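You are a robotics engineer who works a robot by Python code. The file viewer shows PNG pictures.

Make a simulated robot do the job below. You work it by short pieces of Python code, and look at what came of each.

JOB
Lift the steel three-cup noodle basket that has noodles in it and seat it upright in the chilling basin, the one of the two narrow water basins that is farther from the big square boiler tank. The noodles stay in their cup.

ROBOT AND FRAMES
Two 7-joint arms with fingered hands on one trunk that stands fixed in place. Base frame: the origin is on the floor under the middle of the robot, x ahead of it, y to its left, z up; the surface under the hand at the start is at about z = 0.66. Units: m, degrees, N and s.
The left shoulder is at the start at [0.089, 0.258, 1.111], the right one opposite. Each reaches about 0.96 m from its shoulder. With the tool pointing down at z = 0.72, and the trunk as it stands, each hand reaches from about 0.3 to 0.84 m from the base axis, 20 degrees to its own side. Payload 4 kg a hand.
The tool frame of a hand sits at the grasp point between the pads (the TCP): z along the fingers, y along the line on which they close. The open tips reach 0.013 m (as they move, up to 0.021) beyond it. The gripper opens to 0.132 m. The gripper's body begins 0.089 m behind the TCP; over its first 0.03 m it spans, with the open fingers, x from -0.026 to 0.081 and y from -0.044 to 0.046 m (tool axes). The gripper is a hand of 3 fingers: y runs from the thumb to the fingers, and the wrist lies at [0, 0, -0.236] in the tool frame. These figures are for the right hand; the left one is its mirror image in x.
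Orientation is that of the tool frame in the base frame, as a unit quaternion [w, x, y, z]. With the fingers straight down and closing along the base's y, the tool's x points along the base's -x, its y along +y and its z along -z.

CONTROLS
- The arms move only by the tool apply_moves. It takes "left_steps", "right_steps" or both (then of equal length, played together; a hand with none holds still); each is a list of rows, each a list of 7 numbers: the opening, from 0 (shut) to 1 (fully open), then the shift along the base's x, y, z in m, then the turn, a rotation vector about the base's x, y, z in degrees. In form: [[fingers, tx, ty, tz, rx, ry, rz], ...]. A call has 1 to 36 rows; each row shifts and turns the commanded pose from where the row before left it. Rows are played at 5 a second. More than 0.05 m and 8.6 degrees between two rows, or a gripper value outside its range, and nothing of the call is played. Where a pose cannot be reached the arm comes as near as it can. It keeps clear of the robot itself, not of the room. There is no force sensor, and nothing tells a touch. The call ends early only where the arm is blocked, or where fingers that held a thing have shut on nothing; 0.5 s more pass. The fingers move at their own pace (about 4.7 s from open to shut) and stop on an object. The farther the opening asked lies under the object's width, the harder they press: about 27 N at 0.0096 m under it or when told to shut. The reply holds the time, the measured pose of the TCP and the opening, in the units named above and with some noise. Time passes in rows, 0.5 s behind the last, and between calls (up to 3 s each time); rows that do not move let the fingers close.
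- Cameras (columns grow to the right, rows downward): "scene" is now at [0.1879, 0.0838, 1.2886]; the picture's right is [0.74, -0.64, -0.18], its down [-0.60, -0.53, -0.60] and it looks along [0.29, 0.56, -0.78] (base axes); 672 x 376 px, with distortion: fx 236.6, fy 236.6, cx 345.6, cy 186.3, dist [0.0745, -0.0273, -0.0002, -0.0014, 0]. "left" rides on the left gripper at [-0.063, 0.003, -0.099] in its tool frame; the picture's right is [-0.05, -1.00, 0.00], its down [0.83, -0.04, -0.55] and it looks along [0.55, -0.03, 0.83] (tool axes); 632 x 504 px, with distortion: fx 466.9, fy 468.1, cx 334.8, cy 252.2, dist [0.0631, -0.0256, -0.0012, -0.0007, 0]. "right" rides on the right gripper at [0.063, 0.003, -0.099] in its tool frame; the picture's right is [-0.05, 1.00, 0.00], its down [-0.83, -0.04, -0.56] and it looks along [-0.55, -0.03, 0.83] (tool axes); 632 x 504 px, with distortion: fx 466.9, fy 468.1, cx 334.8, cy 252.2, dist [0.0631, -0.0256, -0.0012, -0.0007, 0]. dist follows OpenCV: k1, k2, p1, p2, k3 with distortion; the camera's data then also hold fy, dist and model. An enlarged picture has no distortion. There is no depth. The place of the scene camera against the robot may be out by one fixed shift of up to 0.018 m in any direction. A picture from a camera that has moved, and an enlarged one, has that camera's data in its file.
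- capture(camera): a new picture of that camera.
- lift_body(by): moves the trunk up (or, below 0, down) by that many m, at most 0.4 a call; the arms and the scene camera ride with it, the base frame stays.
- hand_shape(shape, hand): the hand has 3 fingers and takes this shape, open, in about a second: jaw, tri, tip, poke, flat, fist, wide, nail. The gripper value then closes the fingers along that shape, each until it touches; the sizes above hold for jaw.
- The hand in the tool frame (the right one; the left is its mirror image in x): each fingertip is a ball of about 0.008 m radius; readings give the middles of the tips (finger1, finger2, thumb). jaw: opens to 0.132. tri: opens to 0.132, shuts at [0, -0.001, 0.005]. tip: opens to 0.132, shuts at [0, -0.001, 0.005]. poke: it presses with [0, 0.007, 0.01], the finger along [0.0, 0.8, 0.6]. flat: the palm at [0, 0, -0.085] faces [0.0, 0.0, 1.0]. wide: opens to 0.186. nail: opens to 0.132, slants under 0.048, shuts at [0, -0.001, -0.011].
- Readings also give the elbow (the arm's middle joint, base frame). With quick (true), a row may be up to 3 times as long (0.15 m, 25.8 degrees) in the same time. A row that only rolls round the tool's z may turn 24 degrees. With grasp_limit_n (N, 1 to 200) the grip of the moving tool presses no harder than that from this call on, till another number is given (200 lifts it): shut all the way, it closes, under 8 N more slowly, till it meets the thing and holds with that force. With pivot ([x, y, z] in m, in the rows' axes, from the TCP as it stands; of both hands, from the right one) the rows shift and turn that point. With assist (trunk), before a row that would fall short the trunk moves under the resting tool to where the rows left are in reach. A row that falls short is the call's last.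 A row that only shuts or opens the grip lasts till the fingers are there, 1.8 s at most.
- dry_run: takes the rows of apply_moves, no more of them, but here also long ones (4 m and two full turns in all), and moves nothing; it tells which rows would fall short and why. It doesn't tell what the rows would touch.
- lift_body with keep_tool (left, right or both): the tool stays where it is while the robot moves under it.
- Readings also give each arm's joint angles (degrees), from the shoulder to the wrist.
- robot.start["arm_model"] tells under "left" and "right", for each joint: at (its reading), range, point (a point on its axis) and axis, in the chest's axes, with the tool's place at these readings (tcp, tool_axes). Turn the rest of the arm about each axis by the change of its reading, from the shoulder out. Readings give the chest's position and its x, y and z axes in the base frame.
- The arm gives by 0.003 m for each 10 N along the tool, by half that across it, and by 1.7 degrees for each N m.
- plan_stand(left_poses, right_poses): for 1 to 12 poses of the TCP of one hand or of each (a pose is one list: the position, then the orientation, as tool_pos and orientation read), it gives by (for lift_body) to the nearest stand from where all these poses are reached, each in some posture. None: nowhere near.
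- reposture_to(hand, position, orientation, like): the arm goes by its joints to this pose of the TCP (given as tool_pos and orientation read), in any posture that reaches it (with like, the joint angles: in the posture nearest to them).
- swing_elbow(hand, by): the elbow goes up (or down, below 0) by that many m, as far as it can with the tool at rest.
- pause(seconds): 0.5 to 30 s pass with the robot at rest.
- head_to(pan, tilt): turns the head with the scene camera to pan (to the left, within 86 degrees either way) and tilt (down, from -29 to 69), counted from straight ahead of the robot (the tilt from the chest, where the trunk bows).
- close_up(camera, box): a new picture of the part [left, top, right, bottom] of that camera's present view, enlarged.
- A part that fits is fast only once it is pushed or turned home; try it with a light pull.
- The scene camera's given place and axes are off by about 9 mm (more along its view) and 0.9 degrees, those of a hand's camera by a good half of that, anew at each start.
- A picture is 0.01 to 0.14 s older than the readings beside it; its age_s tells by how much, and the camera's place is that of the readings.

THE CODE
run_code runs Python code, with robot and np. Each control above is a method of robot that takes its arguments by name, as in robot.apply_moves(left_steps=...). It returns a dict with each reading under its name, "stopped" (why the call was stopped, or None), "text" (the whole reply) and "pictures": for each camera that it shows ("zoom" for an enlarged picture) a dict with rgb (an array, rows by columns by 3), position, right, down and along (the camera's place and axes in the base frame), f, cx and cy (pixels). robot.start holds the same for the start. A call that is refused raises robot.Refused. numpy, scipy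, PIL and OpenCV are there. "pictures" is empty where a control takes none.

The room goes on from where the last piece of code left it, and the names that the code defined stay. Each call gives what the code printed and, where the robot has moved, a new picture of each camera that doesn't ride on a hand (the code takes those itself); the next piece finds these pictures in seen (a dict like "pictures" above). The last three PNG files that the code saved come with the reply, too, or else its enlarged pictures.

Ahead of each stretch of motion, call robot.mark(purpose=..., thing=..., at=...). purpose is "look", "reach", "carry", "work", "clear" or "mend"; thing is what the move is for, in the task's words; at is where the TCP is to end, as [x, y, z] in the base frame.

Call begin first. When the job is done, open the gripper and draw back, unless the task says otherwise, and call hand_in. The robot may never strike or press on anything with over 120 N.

Request:
begin()

```text
The code runs in /workdir/runs/start0.
clock: 0.0
left_tool_pos: [0.4654, 0.5126, 1.023]
left_orientation: [-0.001, -0.001, 1.0, 0.0]
left_grip_width: 0.1319
left_shape: jaw
left_fingertips: [[-0.012, 0.074, 0.0051], [0.0125, 0.0745, 0.0051], [0.0002, -0.0752, 0.0042]]
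left_joint angles: [56.7, 87.4, -19.1, 97.5, -89.0, 113.7, -80.9]
left_elbow: [0.1305, 0.5986, 1.1137]
right_tool_pos: [0.5857, 0.0873, 1.077]
right_orientation: [-0.001, -0.001, 1.0, 0.0]
right_grip_width: 0.1316
right_shape: jaw
right_fingertips: [[0.0122, 0.0735, 0.0052], [-0.0118, 0.0741, 0.0042], [-0.0002, -0.0749, 0.0034]]
right_joint angles: [109.2, 0.1, -65.1, 78.7, 90.4, -115.4, -10.2]
right_elbow: [0.4236, -0.23, 1.1566]
trunk travel left (down, up): [-0.154, 0.307]
chest position: [0.0562, 0.0018, 1.1198]
chest axes: [[0.97, -0.0002, -0.2432], [-0.0004, 1.0, -0.0025], [0.2432, 0.0025, 0.97]]
head pan, tilt: [50.0, 43.3]
at 0 s; pictures: scene
```

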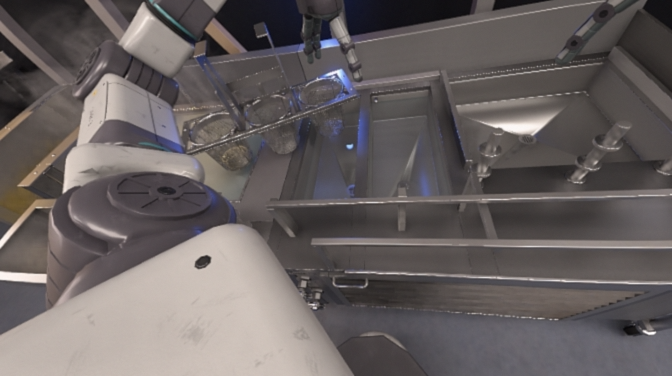

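```python
from PIL import Image
import json
print(robot.start['text'])
print({k:(v if k!='rgb' else v.shape) for k,v in robot.start['pictures']['scene'].items()})
print(robot.start['arm_model'])
def save(p,name,scale=1):
    im=Image.fromarray(np.asarray(p['rgb']).astype(np.uint8))
    if scale!=1: im=im.resize((int(im.width*scale),int(im.height*scale)),Image.LANCZOS)
    im.save(name)
r=robot.close_up(camera='scene',box=[150,10,480,230]); z0=r['pictures']['zoom']; save(z0,'z0.png')
print({k:(v if k!='rgb' else v.shape) for k,v in z0.items()})
L0=robot.capture(camera='left')['pictures']['left']; save(L0,'l0.png',1.5)
R0=robot.capture(camera='right')['pictures']['right']; save(R0,'r0.png',1.5)
print({k:(v if k!='rgb' else v.shape) for k,v in L0.items()})
```

```text
clock: 0.0
left_tool_pos: [0.4654, 0.5126, 1.023]
left_orientation: [-0.001, -0.001, 1.0, 0.0]
left_grip_width: 0.1319
left_shape: jaw
left_fingertips: [[-0.012, 0.074, 0.0051], [0.0125, 0.0745, 0.0051], [0.0002, -0.0752, 0.0042]]
left_joint angles: [56.7, 87.4, -19.1, 97.5, -89.0, 113.7, -80.9]
left_elbow: [0.1305, 0.5986, 1.1137]
right_tool_pos: [0.5857, 0.0873, 1.077]
right_orientation: [-0.001, -0.001, 1.0, 0.0]
right_grip_width: 0.1316
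right_shape: jaw
right_fingertips: [[0.0122, 0.0735, 0.0052], [-0.0118, 0.0741, 0.0042], [-0.0002, -0.0749, 0.0034]]
right_joint angles: [109.2, 0.1, -65.1, 78.7, 90.4, -115.4, -10.2]
right_elbow: [0.4236, -0.23, 1.1566]
trunk travel left (down, up): [-0.154, 0.307]
chest position: [0.0562, 0.0018, 1.1198]
chest axes: [[0.97, -0.0002, -0.2432], [-0.0004, 1.0, -0.0025], [0.2432, 0.0025, 0.97]]
head pan, tilt: [50.0, 43.3]
{'position': array([0.1879, 0.0838, 1.2886]), 'right': array([ 0.7438, -0.6423, -0.1848]), 'down': array([-0.604 , -0.5276, -0.5973]), 'along': array([ 0.2862,  0.5559, -0.7804]), 'f': 236.6, 'cx': 345.6, 'cy': 186.3, 'fy': 236.6, 'dist': array([ 0.0745, -0.0273, -0.0002, -0.0014,  0.    ]), 'model': 'radial', 'age_s': 0.018, 'rgb': (376, 672, 3)}
{'left': {'at': [56.67, 87.35, -19.1, 97.47, -88.96, 113.66, -80.9], 'range': [[-66.0, 170.0], [-23.0, 147.0], [-147.0, 147.0], [2.0, 144.0], [-164.0, 164.0], [-115.0, 115.0], [-172.0, 172.0]], 'point': [[0.0346, 0.1818, 0.0005], [0.0345, 0.2554, 0.0006], [0.0384, 0.3572, -0.0017], [0.0724, 0.5942, 0.0122], [0.1695, 0.6079, 0.0869], [0.3566, 0.5067, 0.2389], [0.3701, 0.5069, 0.1856]], 'axis': [[0.0006, -1.0, -0.0024], [0.5456, -0.0017, 0.8381], [-0.0381, -0.999, 0.0227], [0.6125, -0.0413, -0.7894], [-0.7779, 0.1459, -0.6113], [0.1516, 0.9875, 0.0429], [-0.2465, -0.0042, 0.9691]], 'slides': [False, False, False, False, False, False, False], 'tcp': [0.4148, 0.5077, 0.0098], 'tool_axes': [[-0.9691, -0.0006, -0.2465], [-0.0017, 1.0, 0.004], [0.2465, 0.0042, -0.9691]]}, 'right': {'at': [109.21, 0.07, -65.09, 78.65, 90.42, -115.37, -10.2], 'range': [[-66.0, 170.0], [-23.0, 147.0], [-147.0, 147.0], [2.0, 144.0], [-164.0, 164.0], [-115.0, 115.0], [-172.0, 172.0]], 'point': [[0.0348, -0.1874, -0.0004], [0.0348, -0.261,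 -0.0006], [0.1309, -0.2611, 0.0333], [0.3506, -0.2329, 0.1252], [0.3864, -0.1328, 0.1875], [0.4608, 0.0806, 0.3191], [0.4743, 0.0808, 0.2658]], 'axis': [[0.0006, -1.0, -0.0024], [0.3334, 0.0025, -0.9428], [0.9428, -0.0014, 0.3334], [-0.3026, -0.4234, 0.8539], [0.0483, 0.8879, 0.4574], [0.9541, -0.1765, 0.242], [0.2464, 0.0034, -0.9692]], 'slides': [False, False, False, False, False, False, False], 'tcp': [0.519, 0.0814, 0.0901], 'tool_axes': [[-0.9692, -0.0005, -0.2464], [-0.0013, 1.0, 0.0032], [0.2464, 0.0034, -0.9692]]}}
{'position': array([0.1879, 0.0838, 1.2886]), 'right': array([ 0.7438, -0.6423, -0.1848]), 'down': array([-0.604 , -0.5276, -0.5973]), 'along': array([ 0.2862,  0.5559, -0.7804]), 'f': 417.0, 'cx': 385.4, 'cy': 300.8, 'age_s': 0.018, 'rgb': (378, 672, 3)}
{'position': array([0.5282, 0.5152, 1.1208]), 'right': array([ 0.0538, -0.9986,  0.0029]), 'down': array([-0.829 , -0.043 ,  0.5575]), 'along': array([-0.5566, -0.0325, -0.8302]), 'f': 466.9, 'cx': 334.8, 'cy': 252.2, 'fy': 468.1, 'dist': array([ 0.0631, -0.0256, -0.0012, -0.0007,  0.    ]), 'model': 'radial', 'age_s': 0.018, 'rgb': (504, 632, 3)}
at 0 s; pictures: z0.png, l0.png, r0.png
```

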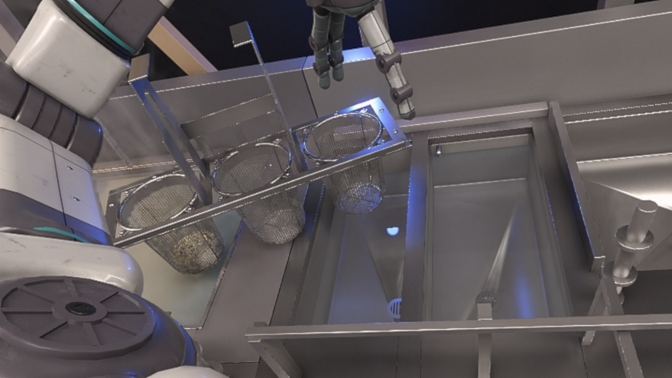

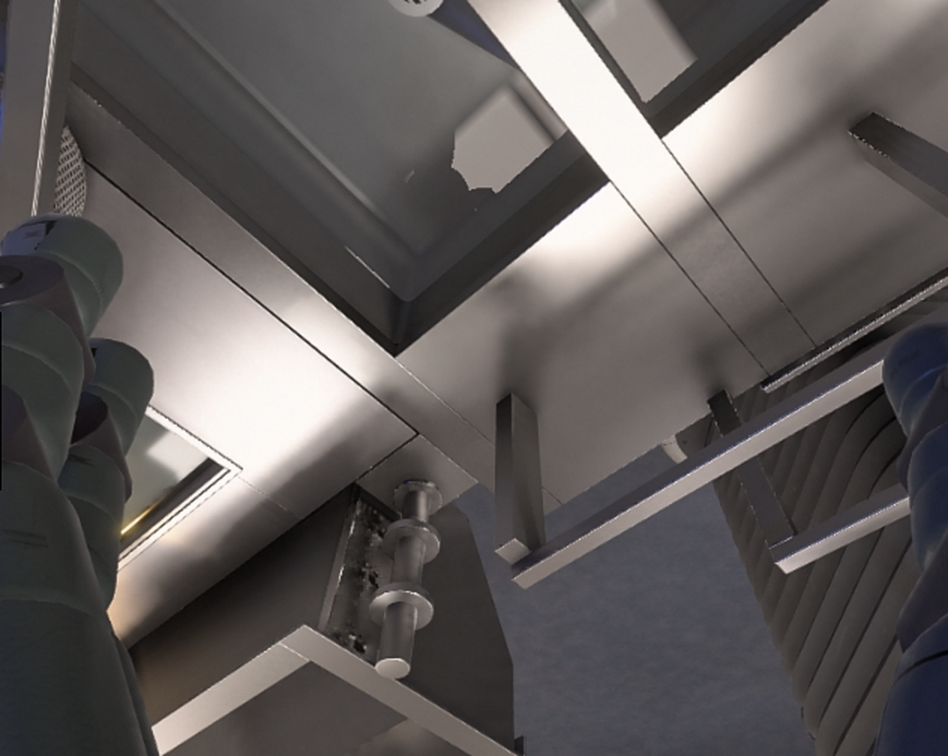

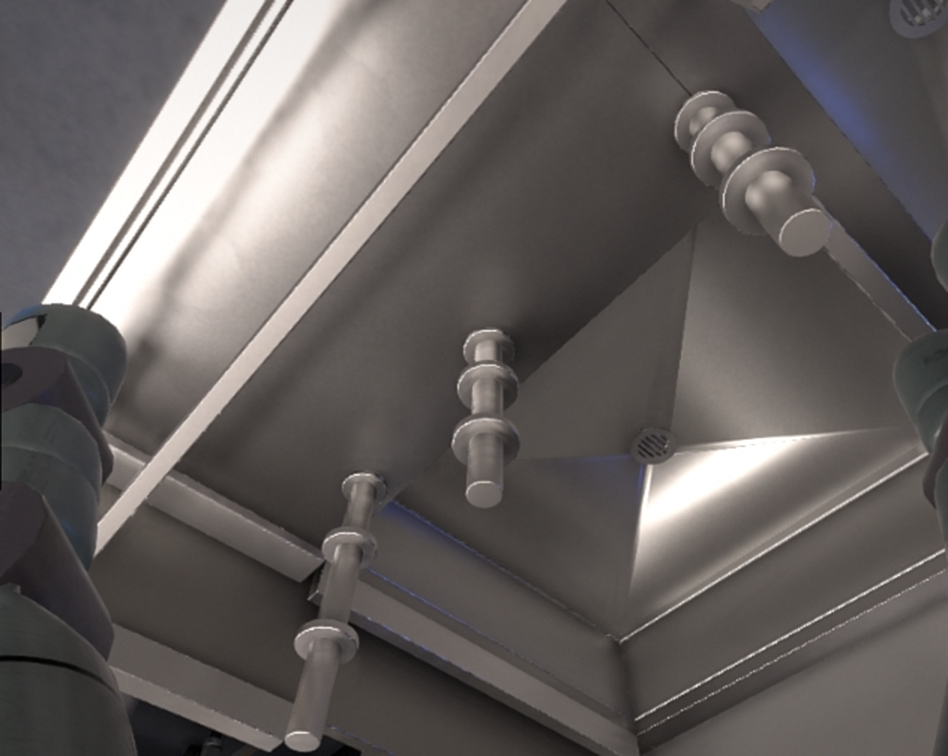

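```python
def zoom(box,name,cam='scene',scale=1.5):
    p=robot.close_up(camera=cam,box=box)['pictures']['zoom']; save(p,name,scale); return p
z1=zoom([170,15,380,180],'z1.png',scale=2)
z2=zoom([0,0,340,290],'z2.png',scale=2)
z3=zoom([260,50,520,260],'z3.png',scale=2)
```

```text
at 0 s; pictures: z1.png, z2.png, z3.png
```

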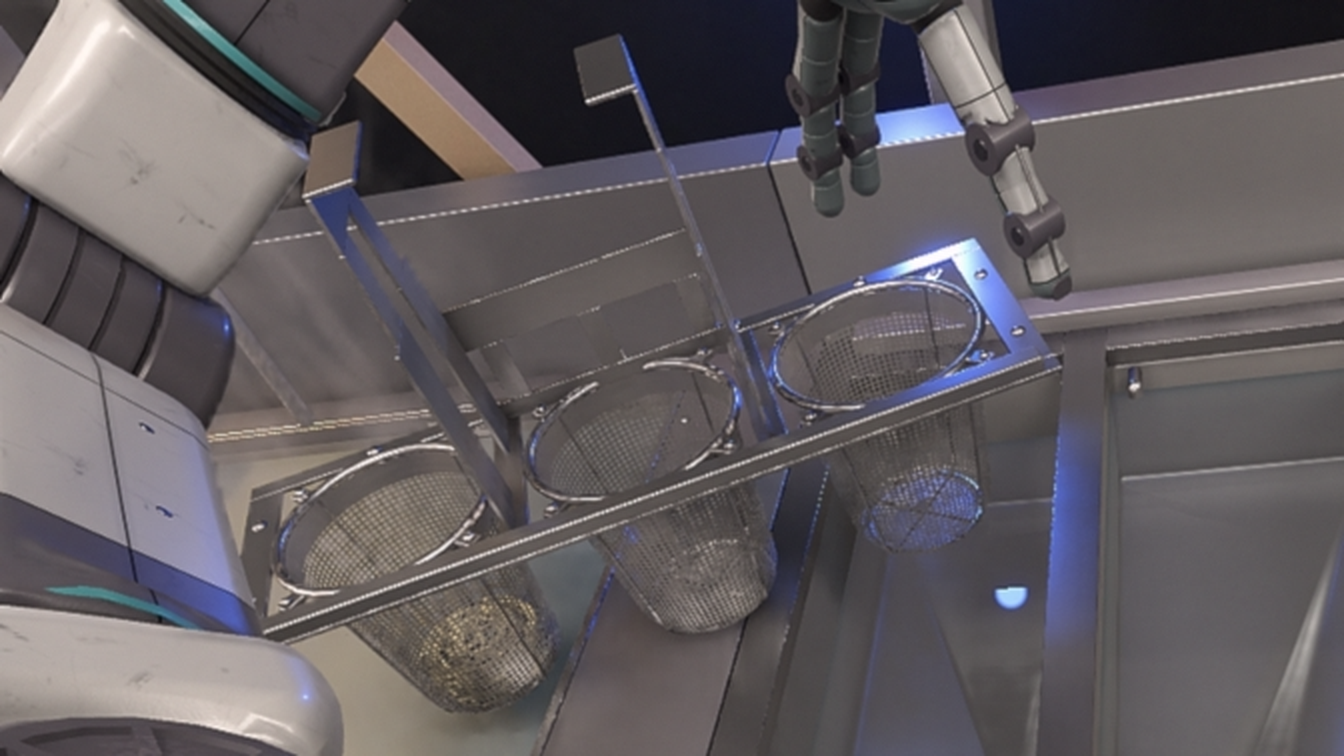

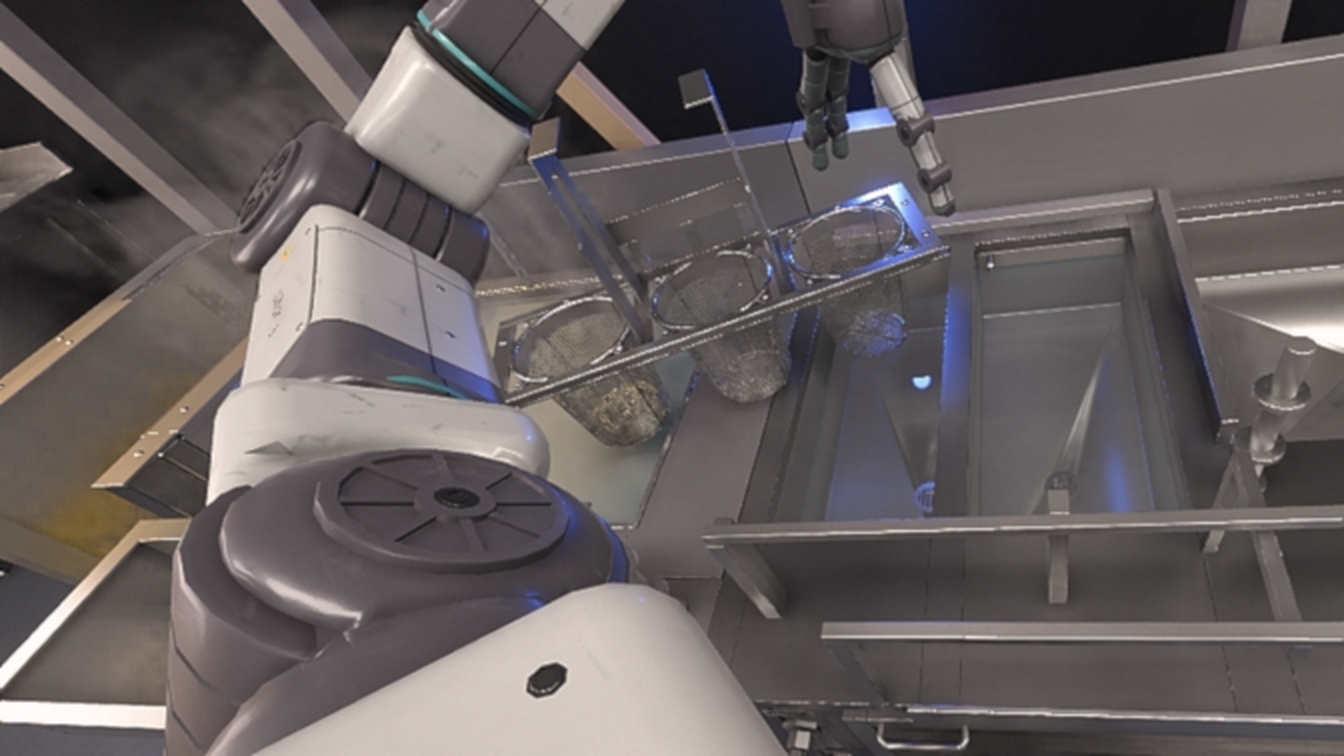

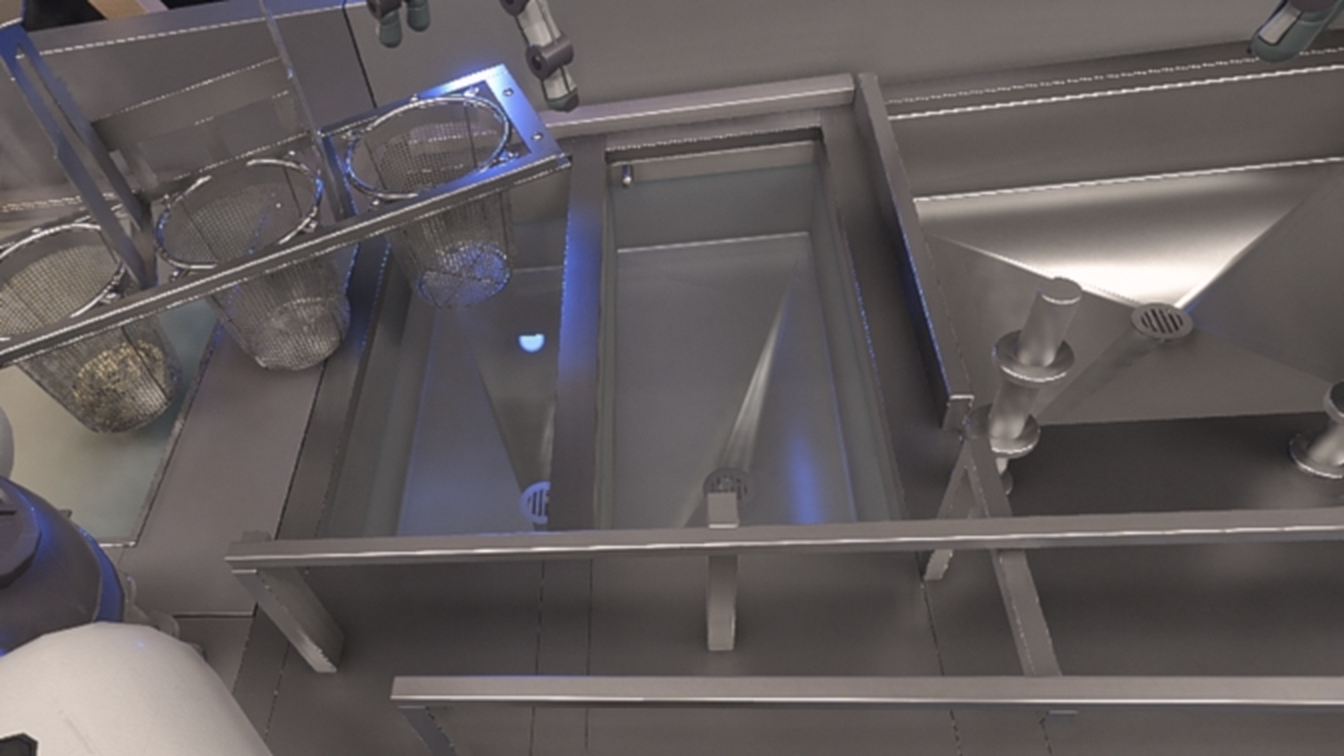

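```python
import cv2
from scipy.spatial.transform import Rotation as Rot
def ray(p,u,v,s=1):
    u=(u+0.5)/s-0.5; v=(v+0.5)/s-0.5
    fy=p.get('fy',p['f'])
    if p.get('dist') is not None:
        K=np.array([[p['f'],0,p['cx']],[0,fy,p['cy']],[0,0,1]])
        x,y=cv2.undistortPoints(np.array([[[u,v]]],float),K,np.array(p['dist'],float))[0,0]
    else:
        x=(u-p['cx'])/p['f']; y=(v-p['cy'])/fy
    d=x*np.array(p['right'])+y*np.array(p['down'])+np.array(p['along'])
    return np.array(p['position'],float),d/np.linalg.norm(d)
def onz(p,u,v,z,s=1):
    o,d=ray(p,u,v,s); return o+d*(z-o[2])/d[2]
def tri(*rays):
    A=np.zeros((3,3));b=np.zeros(3)
    for o,d in rays:
        M=np.eye(3)-np.outer(d,d);A+=M;b+=M@o
    x=np.linalg.solve(A,b)
    return x,[float(np.linalg.norm(np.cross(x-o,d))) for o,d in rays]
def proj(p,X,s=1):
    X=np.atleast_2d(X)-np.array(p['position'])
    c=np.stack([X@np.array(p['right']),X@np.array(p['down']),X@np.array(p['along'])],1)
    x=c[:,0]/c[:,2];y=c[:,1]/c[:,2]
    if p.get('dist') is not None:
        k1,k2,p1,p2,k3=p['dist'];r2=x*x+y*y;f=1+k1*r2+k2*r2**2+k3*r2**3
        x,y=x*f+2*p1*x*y+p2*(r2+2*x*x),y*f+p1*(r2+2*y*y)+2*p2*x*y
    u=x*p['f']+p['cx'];v=y*p.get('fy',p['f'])+p['cy']
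    return np.stack([(u+.5)*s-.5,(v+.5)*s-.5],1)
np.set_printoptions(precision=4,suppress=True)
for n,a,b in [('rail end',(228,560),(518,582)),('post base',(333,670),(513,393)),('drain',(545,502),(415,-3)),('tank corner',(135,545),(241,470)),('seam',(252,615),(418,434)),('rail2 end',(393,700),(782,572))]:
    print(n,tri(ray(z3,*a,2),ray(L0,*b,1.5)))
for n,a,b in [('peg top',(1060,291),(805,232)),('sink drain',(1162,321),(653,445)),('drain2',(728,486),(920,10))]:
    print(n,tri(ray(z3,*a,2),ray(R0,*b,1.5)))
z4=zoom([185,15,295,115],'z4.png',scale=2)
z5=zoom([180,90,300,175],'z5.png',scale=2)
z6=zoom([255,60,365,160],'z6.png',scale=2)
```

```text
rail end (array([0.1864, 0.4929, 0.8434]), [0.010067625026539403, 0.010067625026539297])
post base (array([0.196 , 0.4947, 0.661 ]), [0.011042025180650337, 0.011042025180650302])
drain (array([0.4669, 0.5723, 0.5497]), [0.00010349776969911633, 0.00010349776969908603])
tank corner (array([0.1297, 0.7129, 0.6947]), [0.013741013657101831, 0.013741013657101751])
seam (array([0.1728, 0.5691, 0.6905]), [0.011516802757230748, 0.01151680275723069])
rail2 end (array([0.2076, 0.3366, 0.8412]), [0.005791789937262493, 0.005791789937262486])
peg top (array([0.6434, 0.2185, 0.8965]), [0.005764178197584237, 0.005764178197584403])
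sink drain (array([0.9819, 0.2272, 0.6207]), [0.005413918271146092, 0.005413918271146068])
drain2 (array([0.6177, 0.4402, 0.5258]), [0.012824901531163724, 0.012824901531163701])
at 0 s; pictures: z4.png, z5.png, z6.png
```

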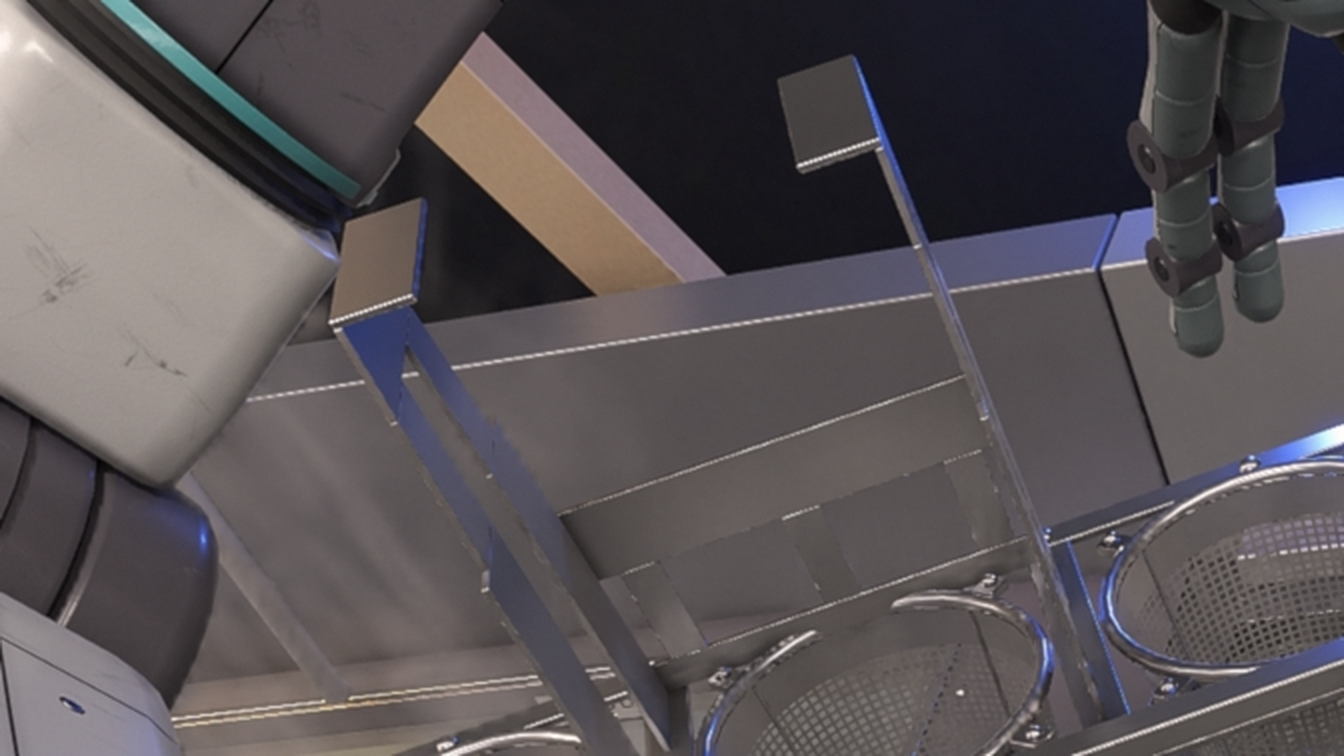

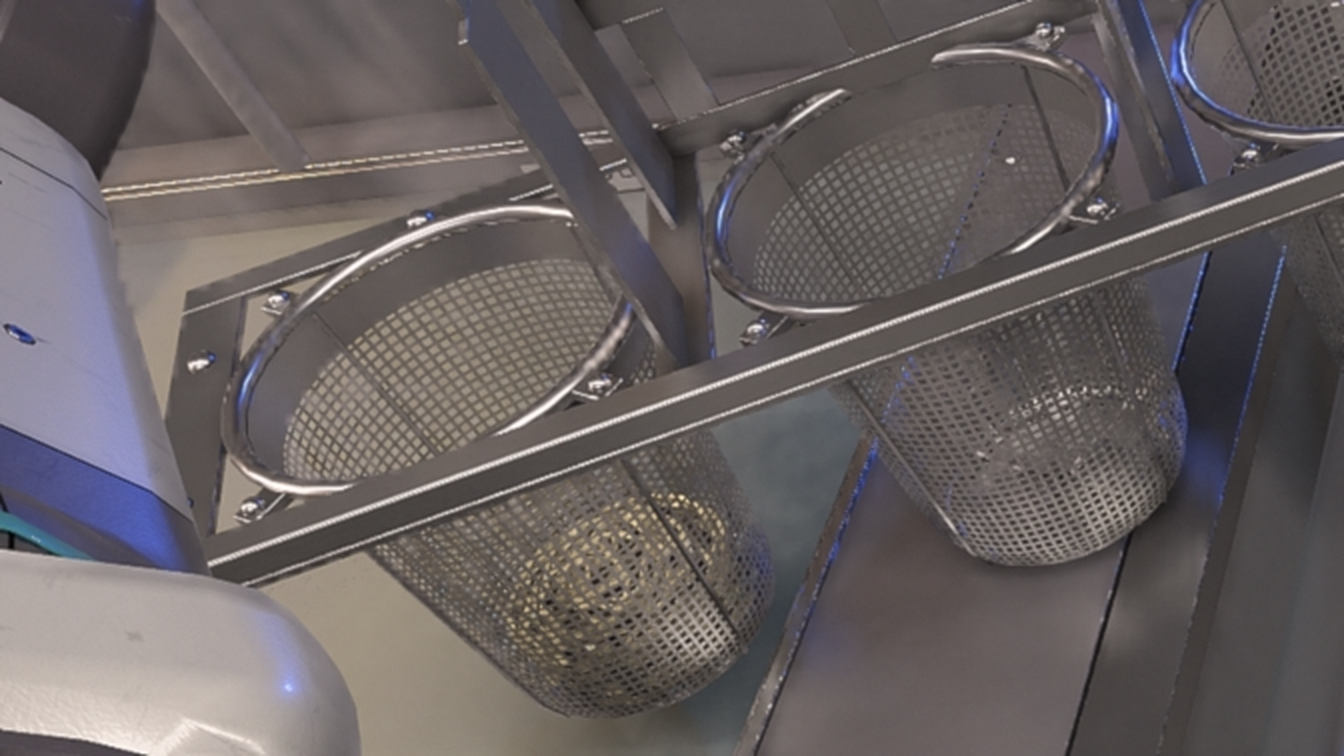

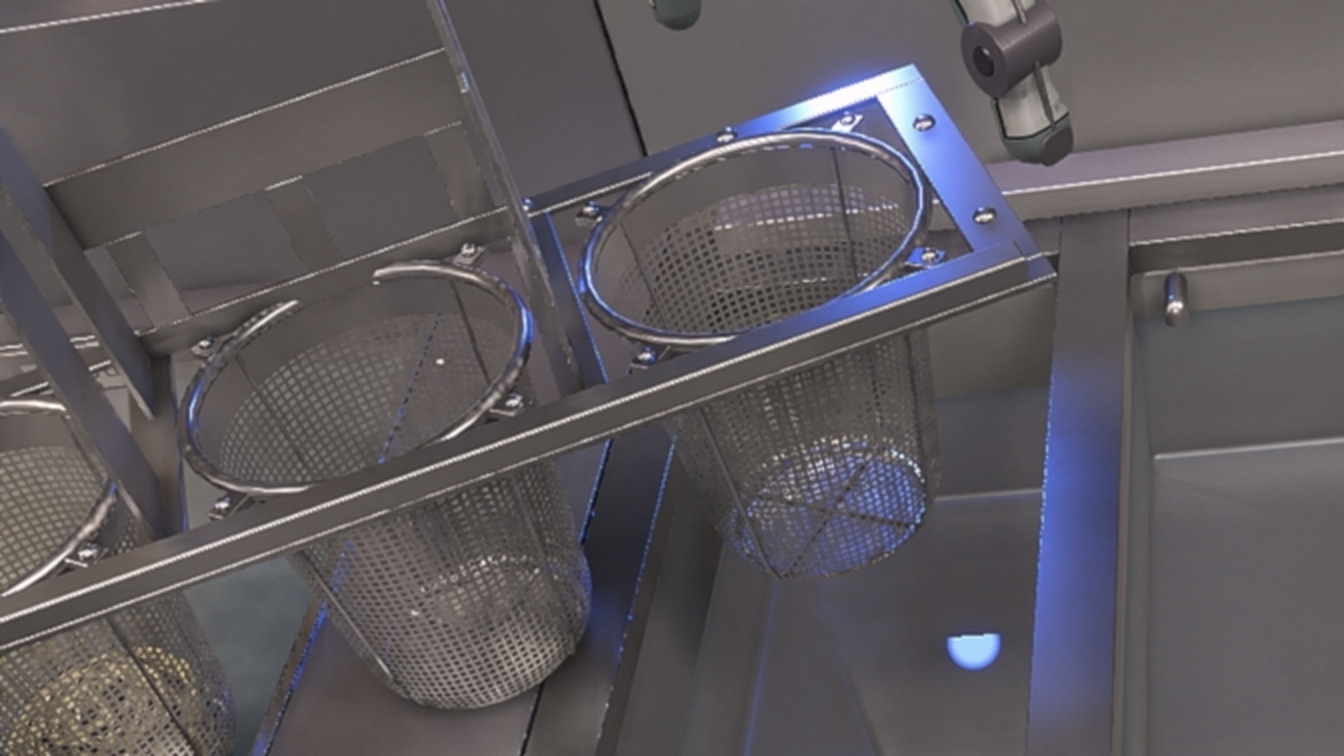

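```python
def Rq(q): return Rot.from_quat([q[1],q[2],q[3],q[0]]).as_matrix()
st=robot.start
tipsL=np.array(st['left_tool_pos'])+np.array(st['left_fingertips'])@Rq(st['left_orientation']).T
tipsR=np.array(st['right_tool_pos'])+np.array(st['right_fingertips'])@Rq(st['right_orientation']).T
print(tipsL,tipsR)
from PIL import ImageDraw
def overlay(p,name,pts=None,lines=None,s=2,col='red'):
    im=Image.fromarray(np.asarray(p['rgb']).astype(np.uint8)); im=im.resize((int(im.width*s),int(im.height*s)),Image.LANCZOS)
    d=ImageDraw.Draw(im)
    if pts is not None:
        for u,v in proj(p,pts,s): d.ellipse([u-3,v-3,u+3,v+3],outline=col)
    if lines is not None:
        for l in lines:
            l=np.array(l,float)
            l=np.concatenate([np.linspace(l[i],l[i+1],8) for i in range(len(l)-1)])
            ok=((l-np.array(p['position']))@np.array(p['along']))/np.linalg.norm(l-np.array(p['position']),axis=1)>0.5
            q=proj(p,l,s)
            for i in range(len(q)-1):
                if ok[i] and ok[i+1]: d.line([tuple(q[i]),tuple(q[i+1])],fill='lime',width=1)
    im.save(name)
z7=zoom([285,15,385,90],'z7.png',scale=2); overlay(z7,'z7.png',tipsL)
z8=zoom([535,0,650,75],'z8.png',scale=2); overlay(z8,'z8.png',tipsR)
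print(proj(z7,tipsL,2),proj(z8,tipsR,2))
z9=zoom([215,175,345,260],'z9.png',scale=2)
```

```text
[[0.4772 0.5866 1.0179]
 [0.4527 0.5871 1.0179]
 [0.4653 0.4374 1.0188]] [[0.5733 0.1608 1.0718]
 [0.5973 0.1614 1.0728]
 [0.586  0.0124 1.0736]]
[[529.7238 543.5677]
 [444.9406 593.147 ]
 [931.1671 765.2613]] [[ 317.7287  760.4444]
 [ 402.9602  669.1433]
 [2037.225  1094.6843]]
at 0 s; pictures: z7.png, z8.png, z9.png
```

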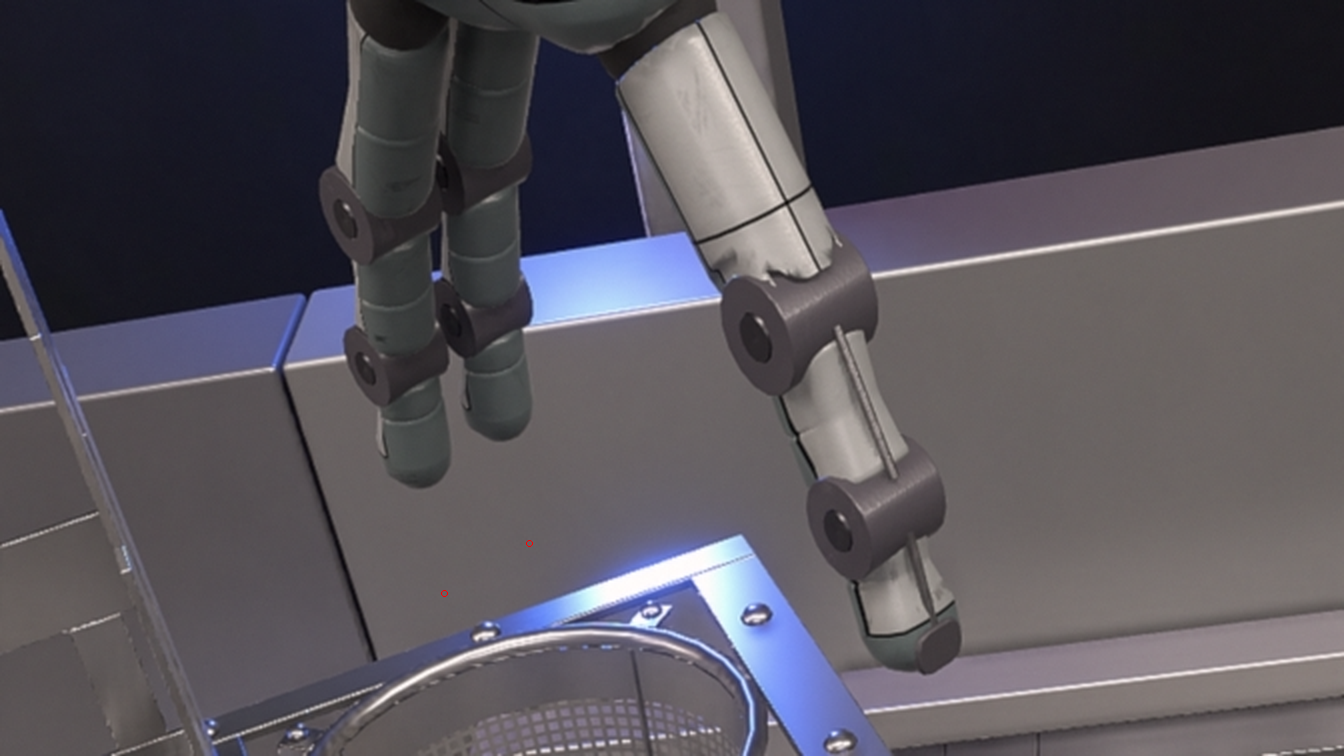

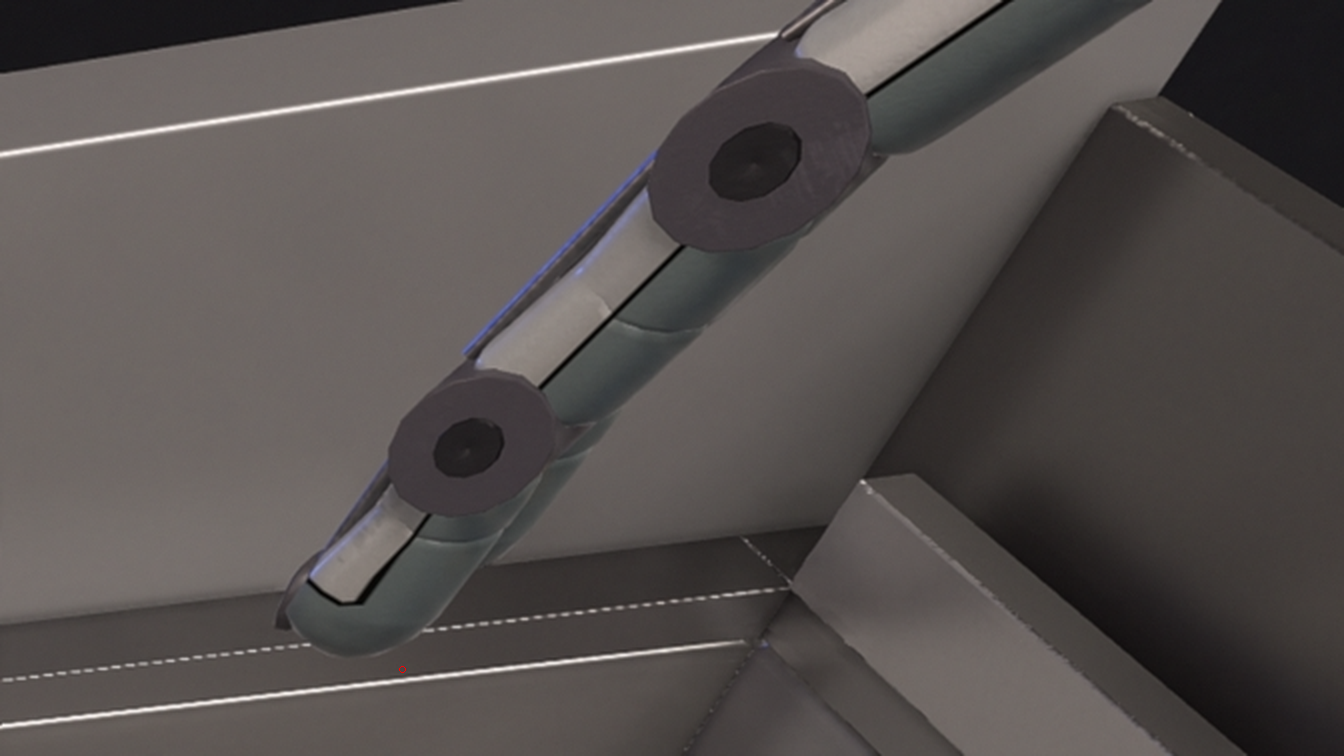

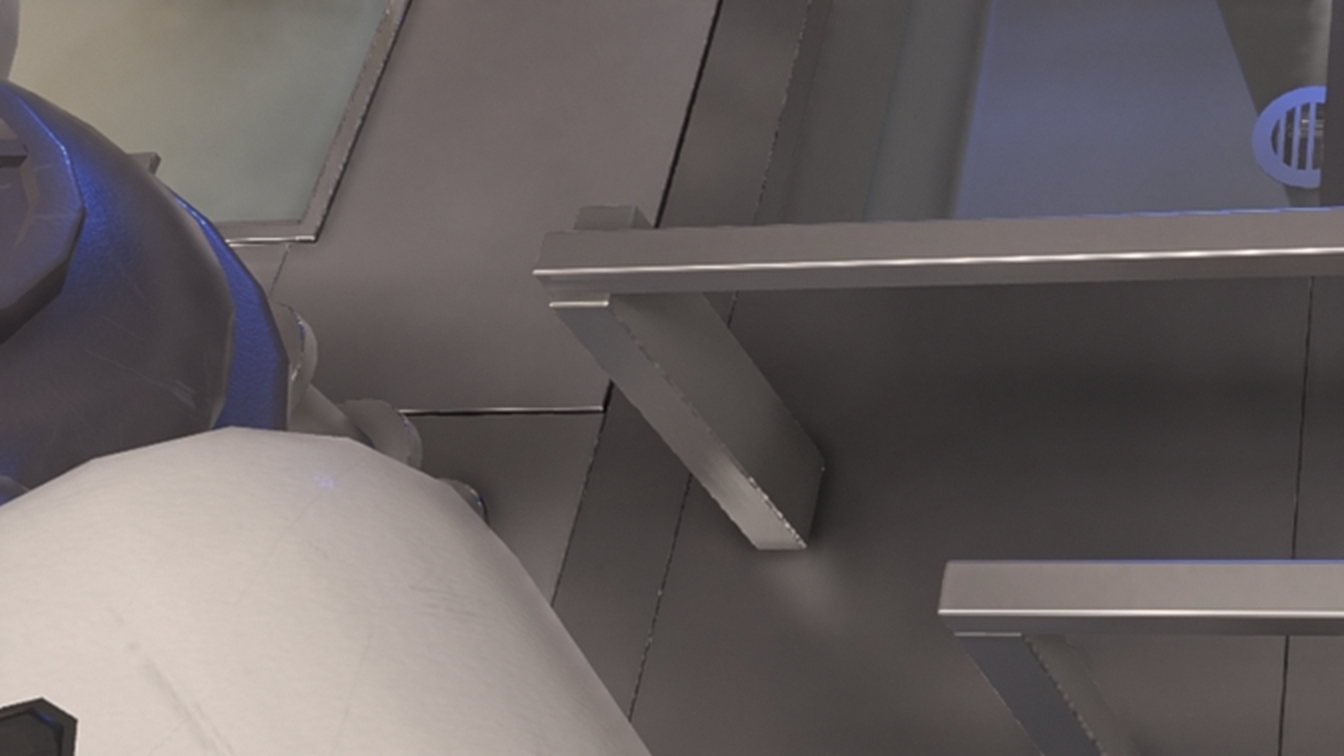

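```python
l1=zoom([130,230,420,420],'l1.png',cam='left',scale=2)
l2=zoom([380,30,632,400],'l2.png',cam='left',scale=2)
r1=zoom([400,0,632,200],'r1.png',cam='right',scale=2)
```

```text
at 0 s; pictures: l1.png, l2.png, r1.png
```

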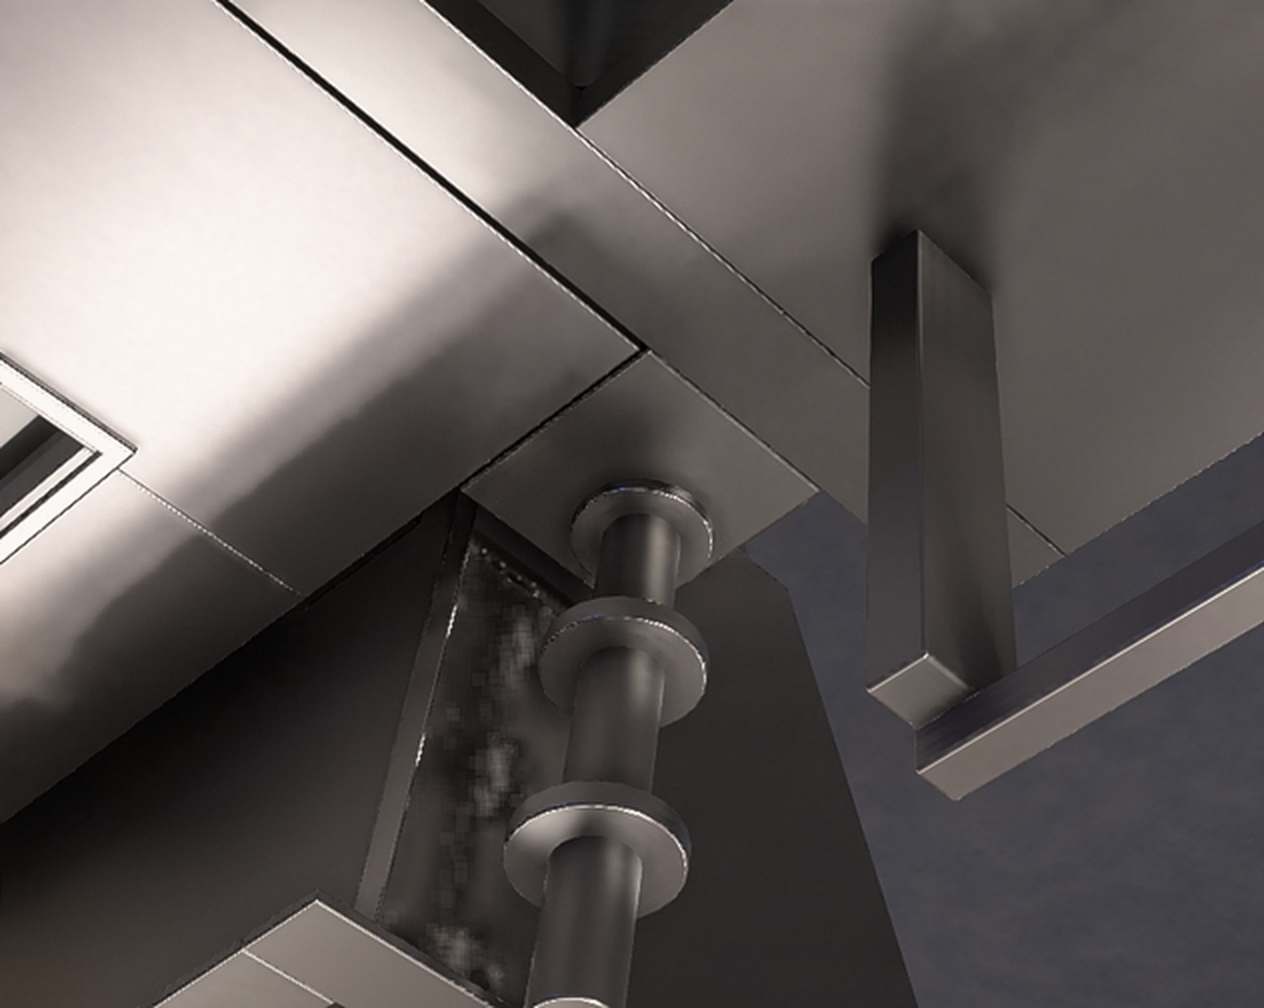

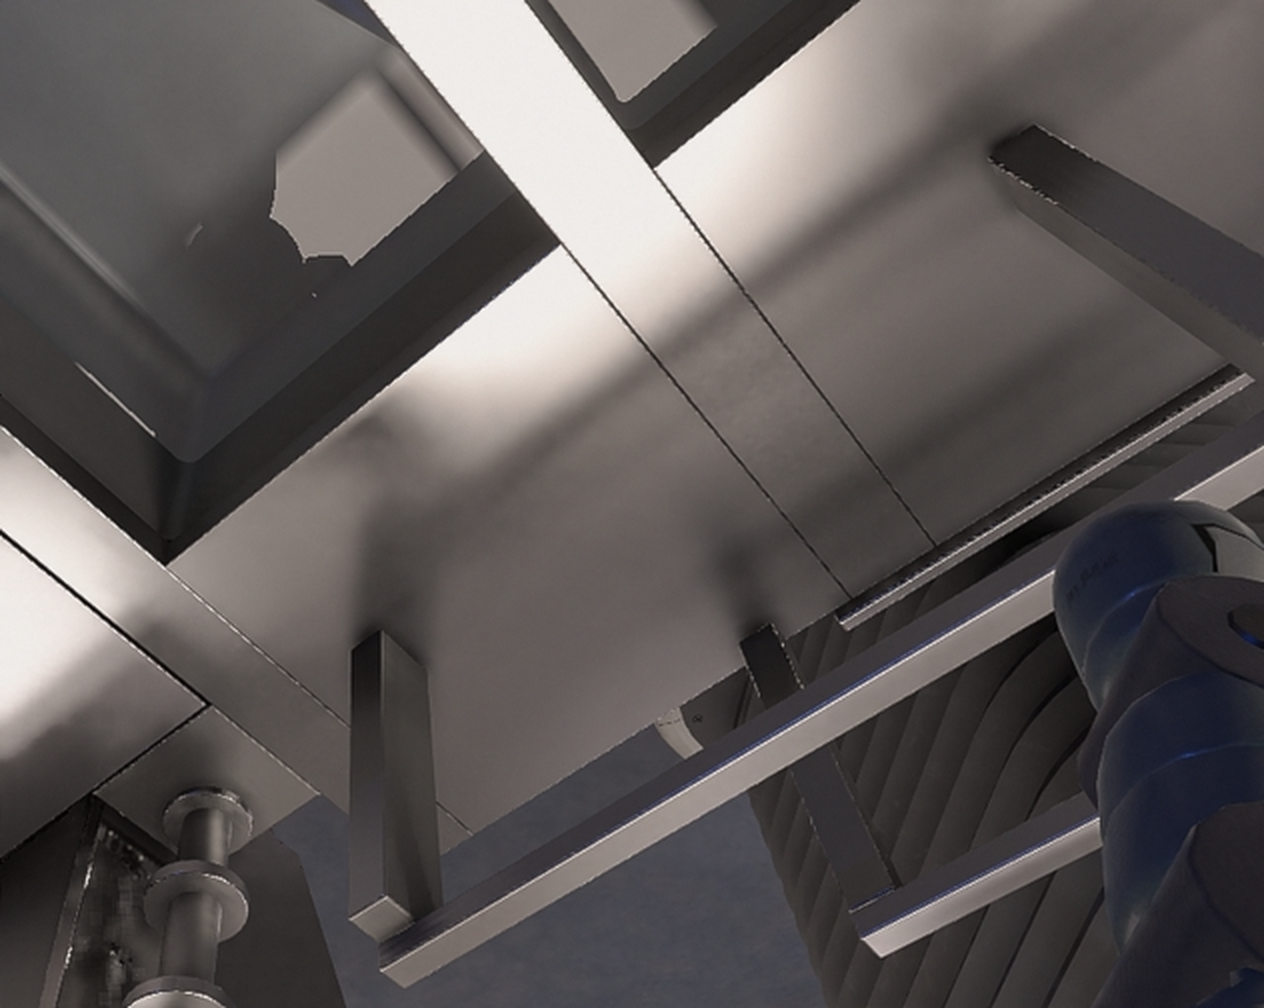

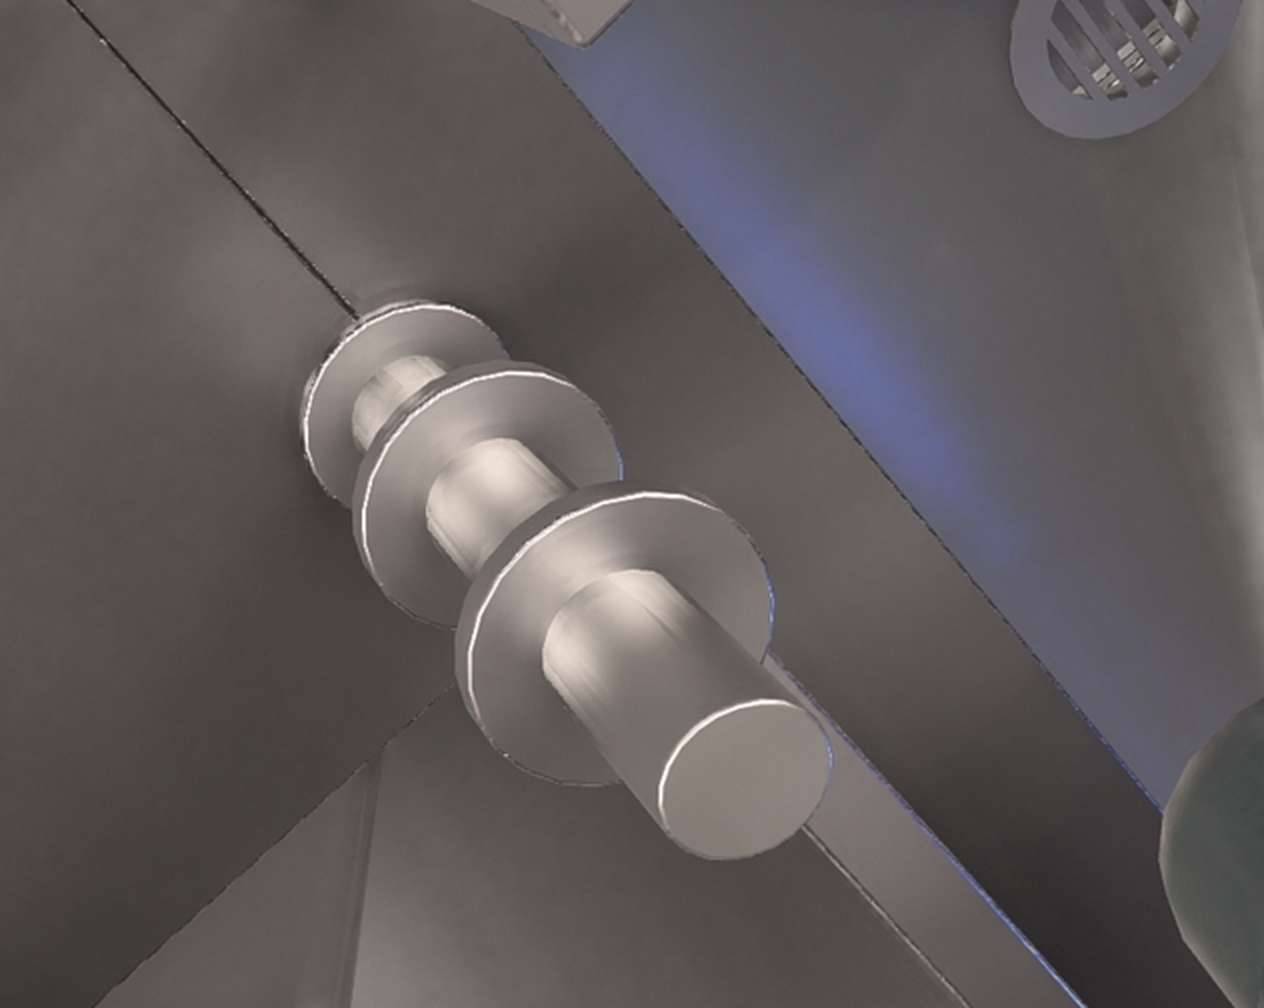

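```python
z10=zoom([340,165,490,255],'z10.png',scale=2)
z11=zoom([450,105,650,200],'z11.png',scale=2)
z12=zoom([350,60,480,140],'z12.png',scale=2)
```

```text
at 0 s; pictures: z10.png, z11.png, z12.png
```

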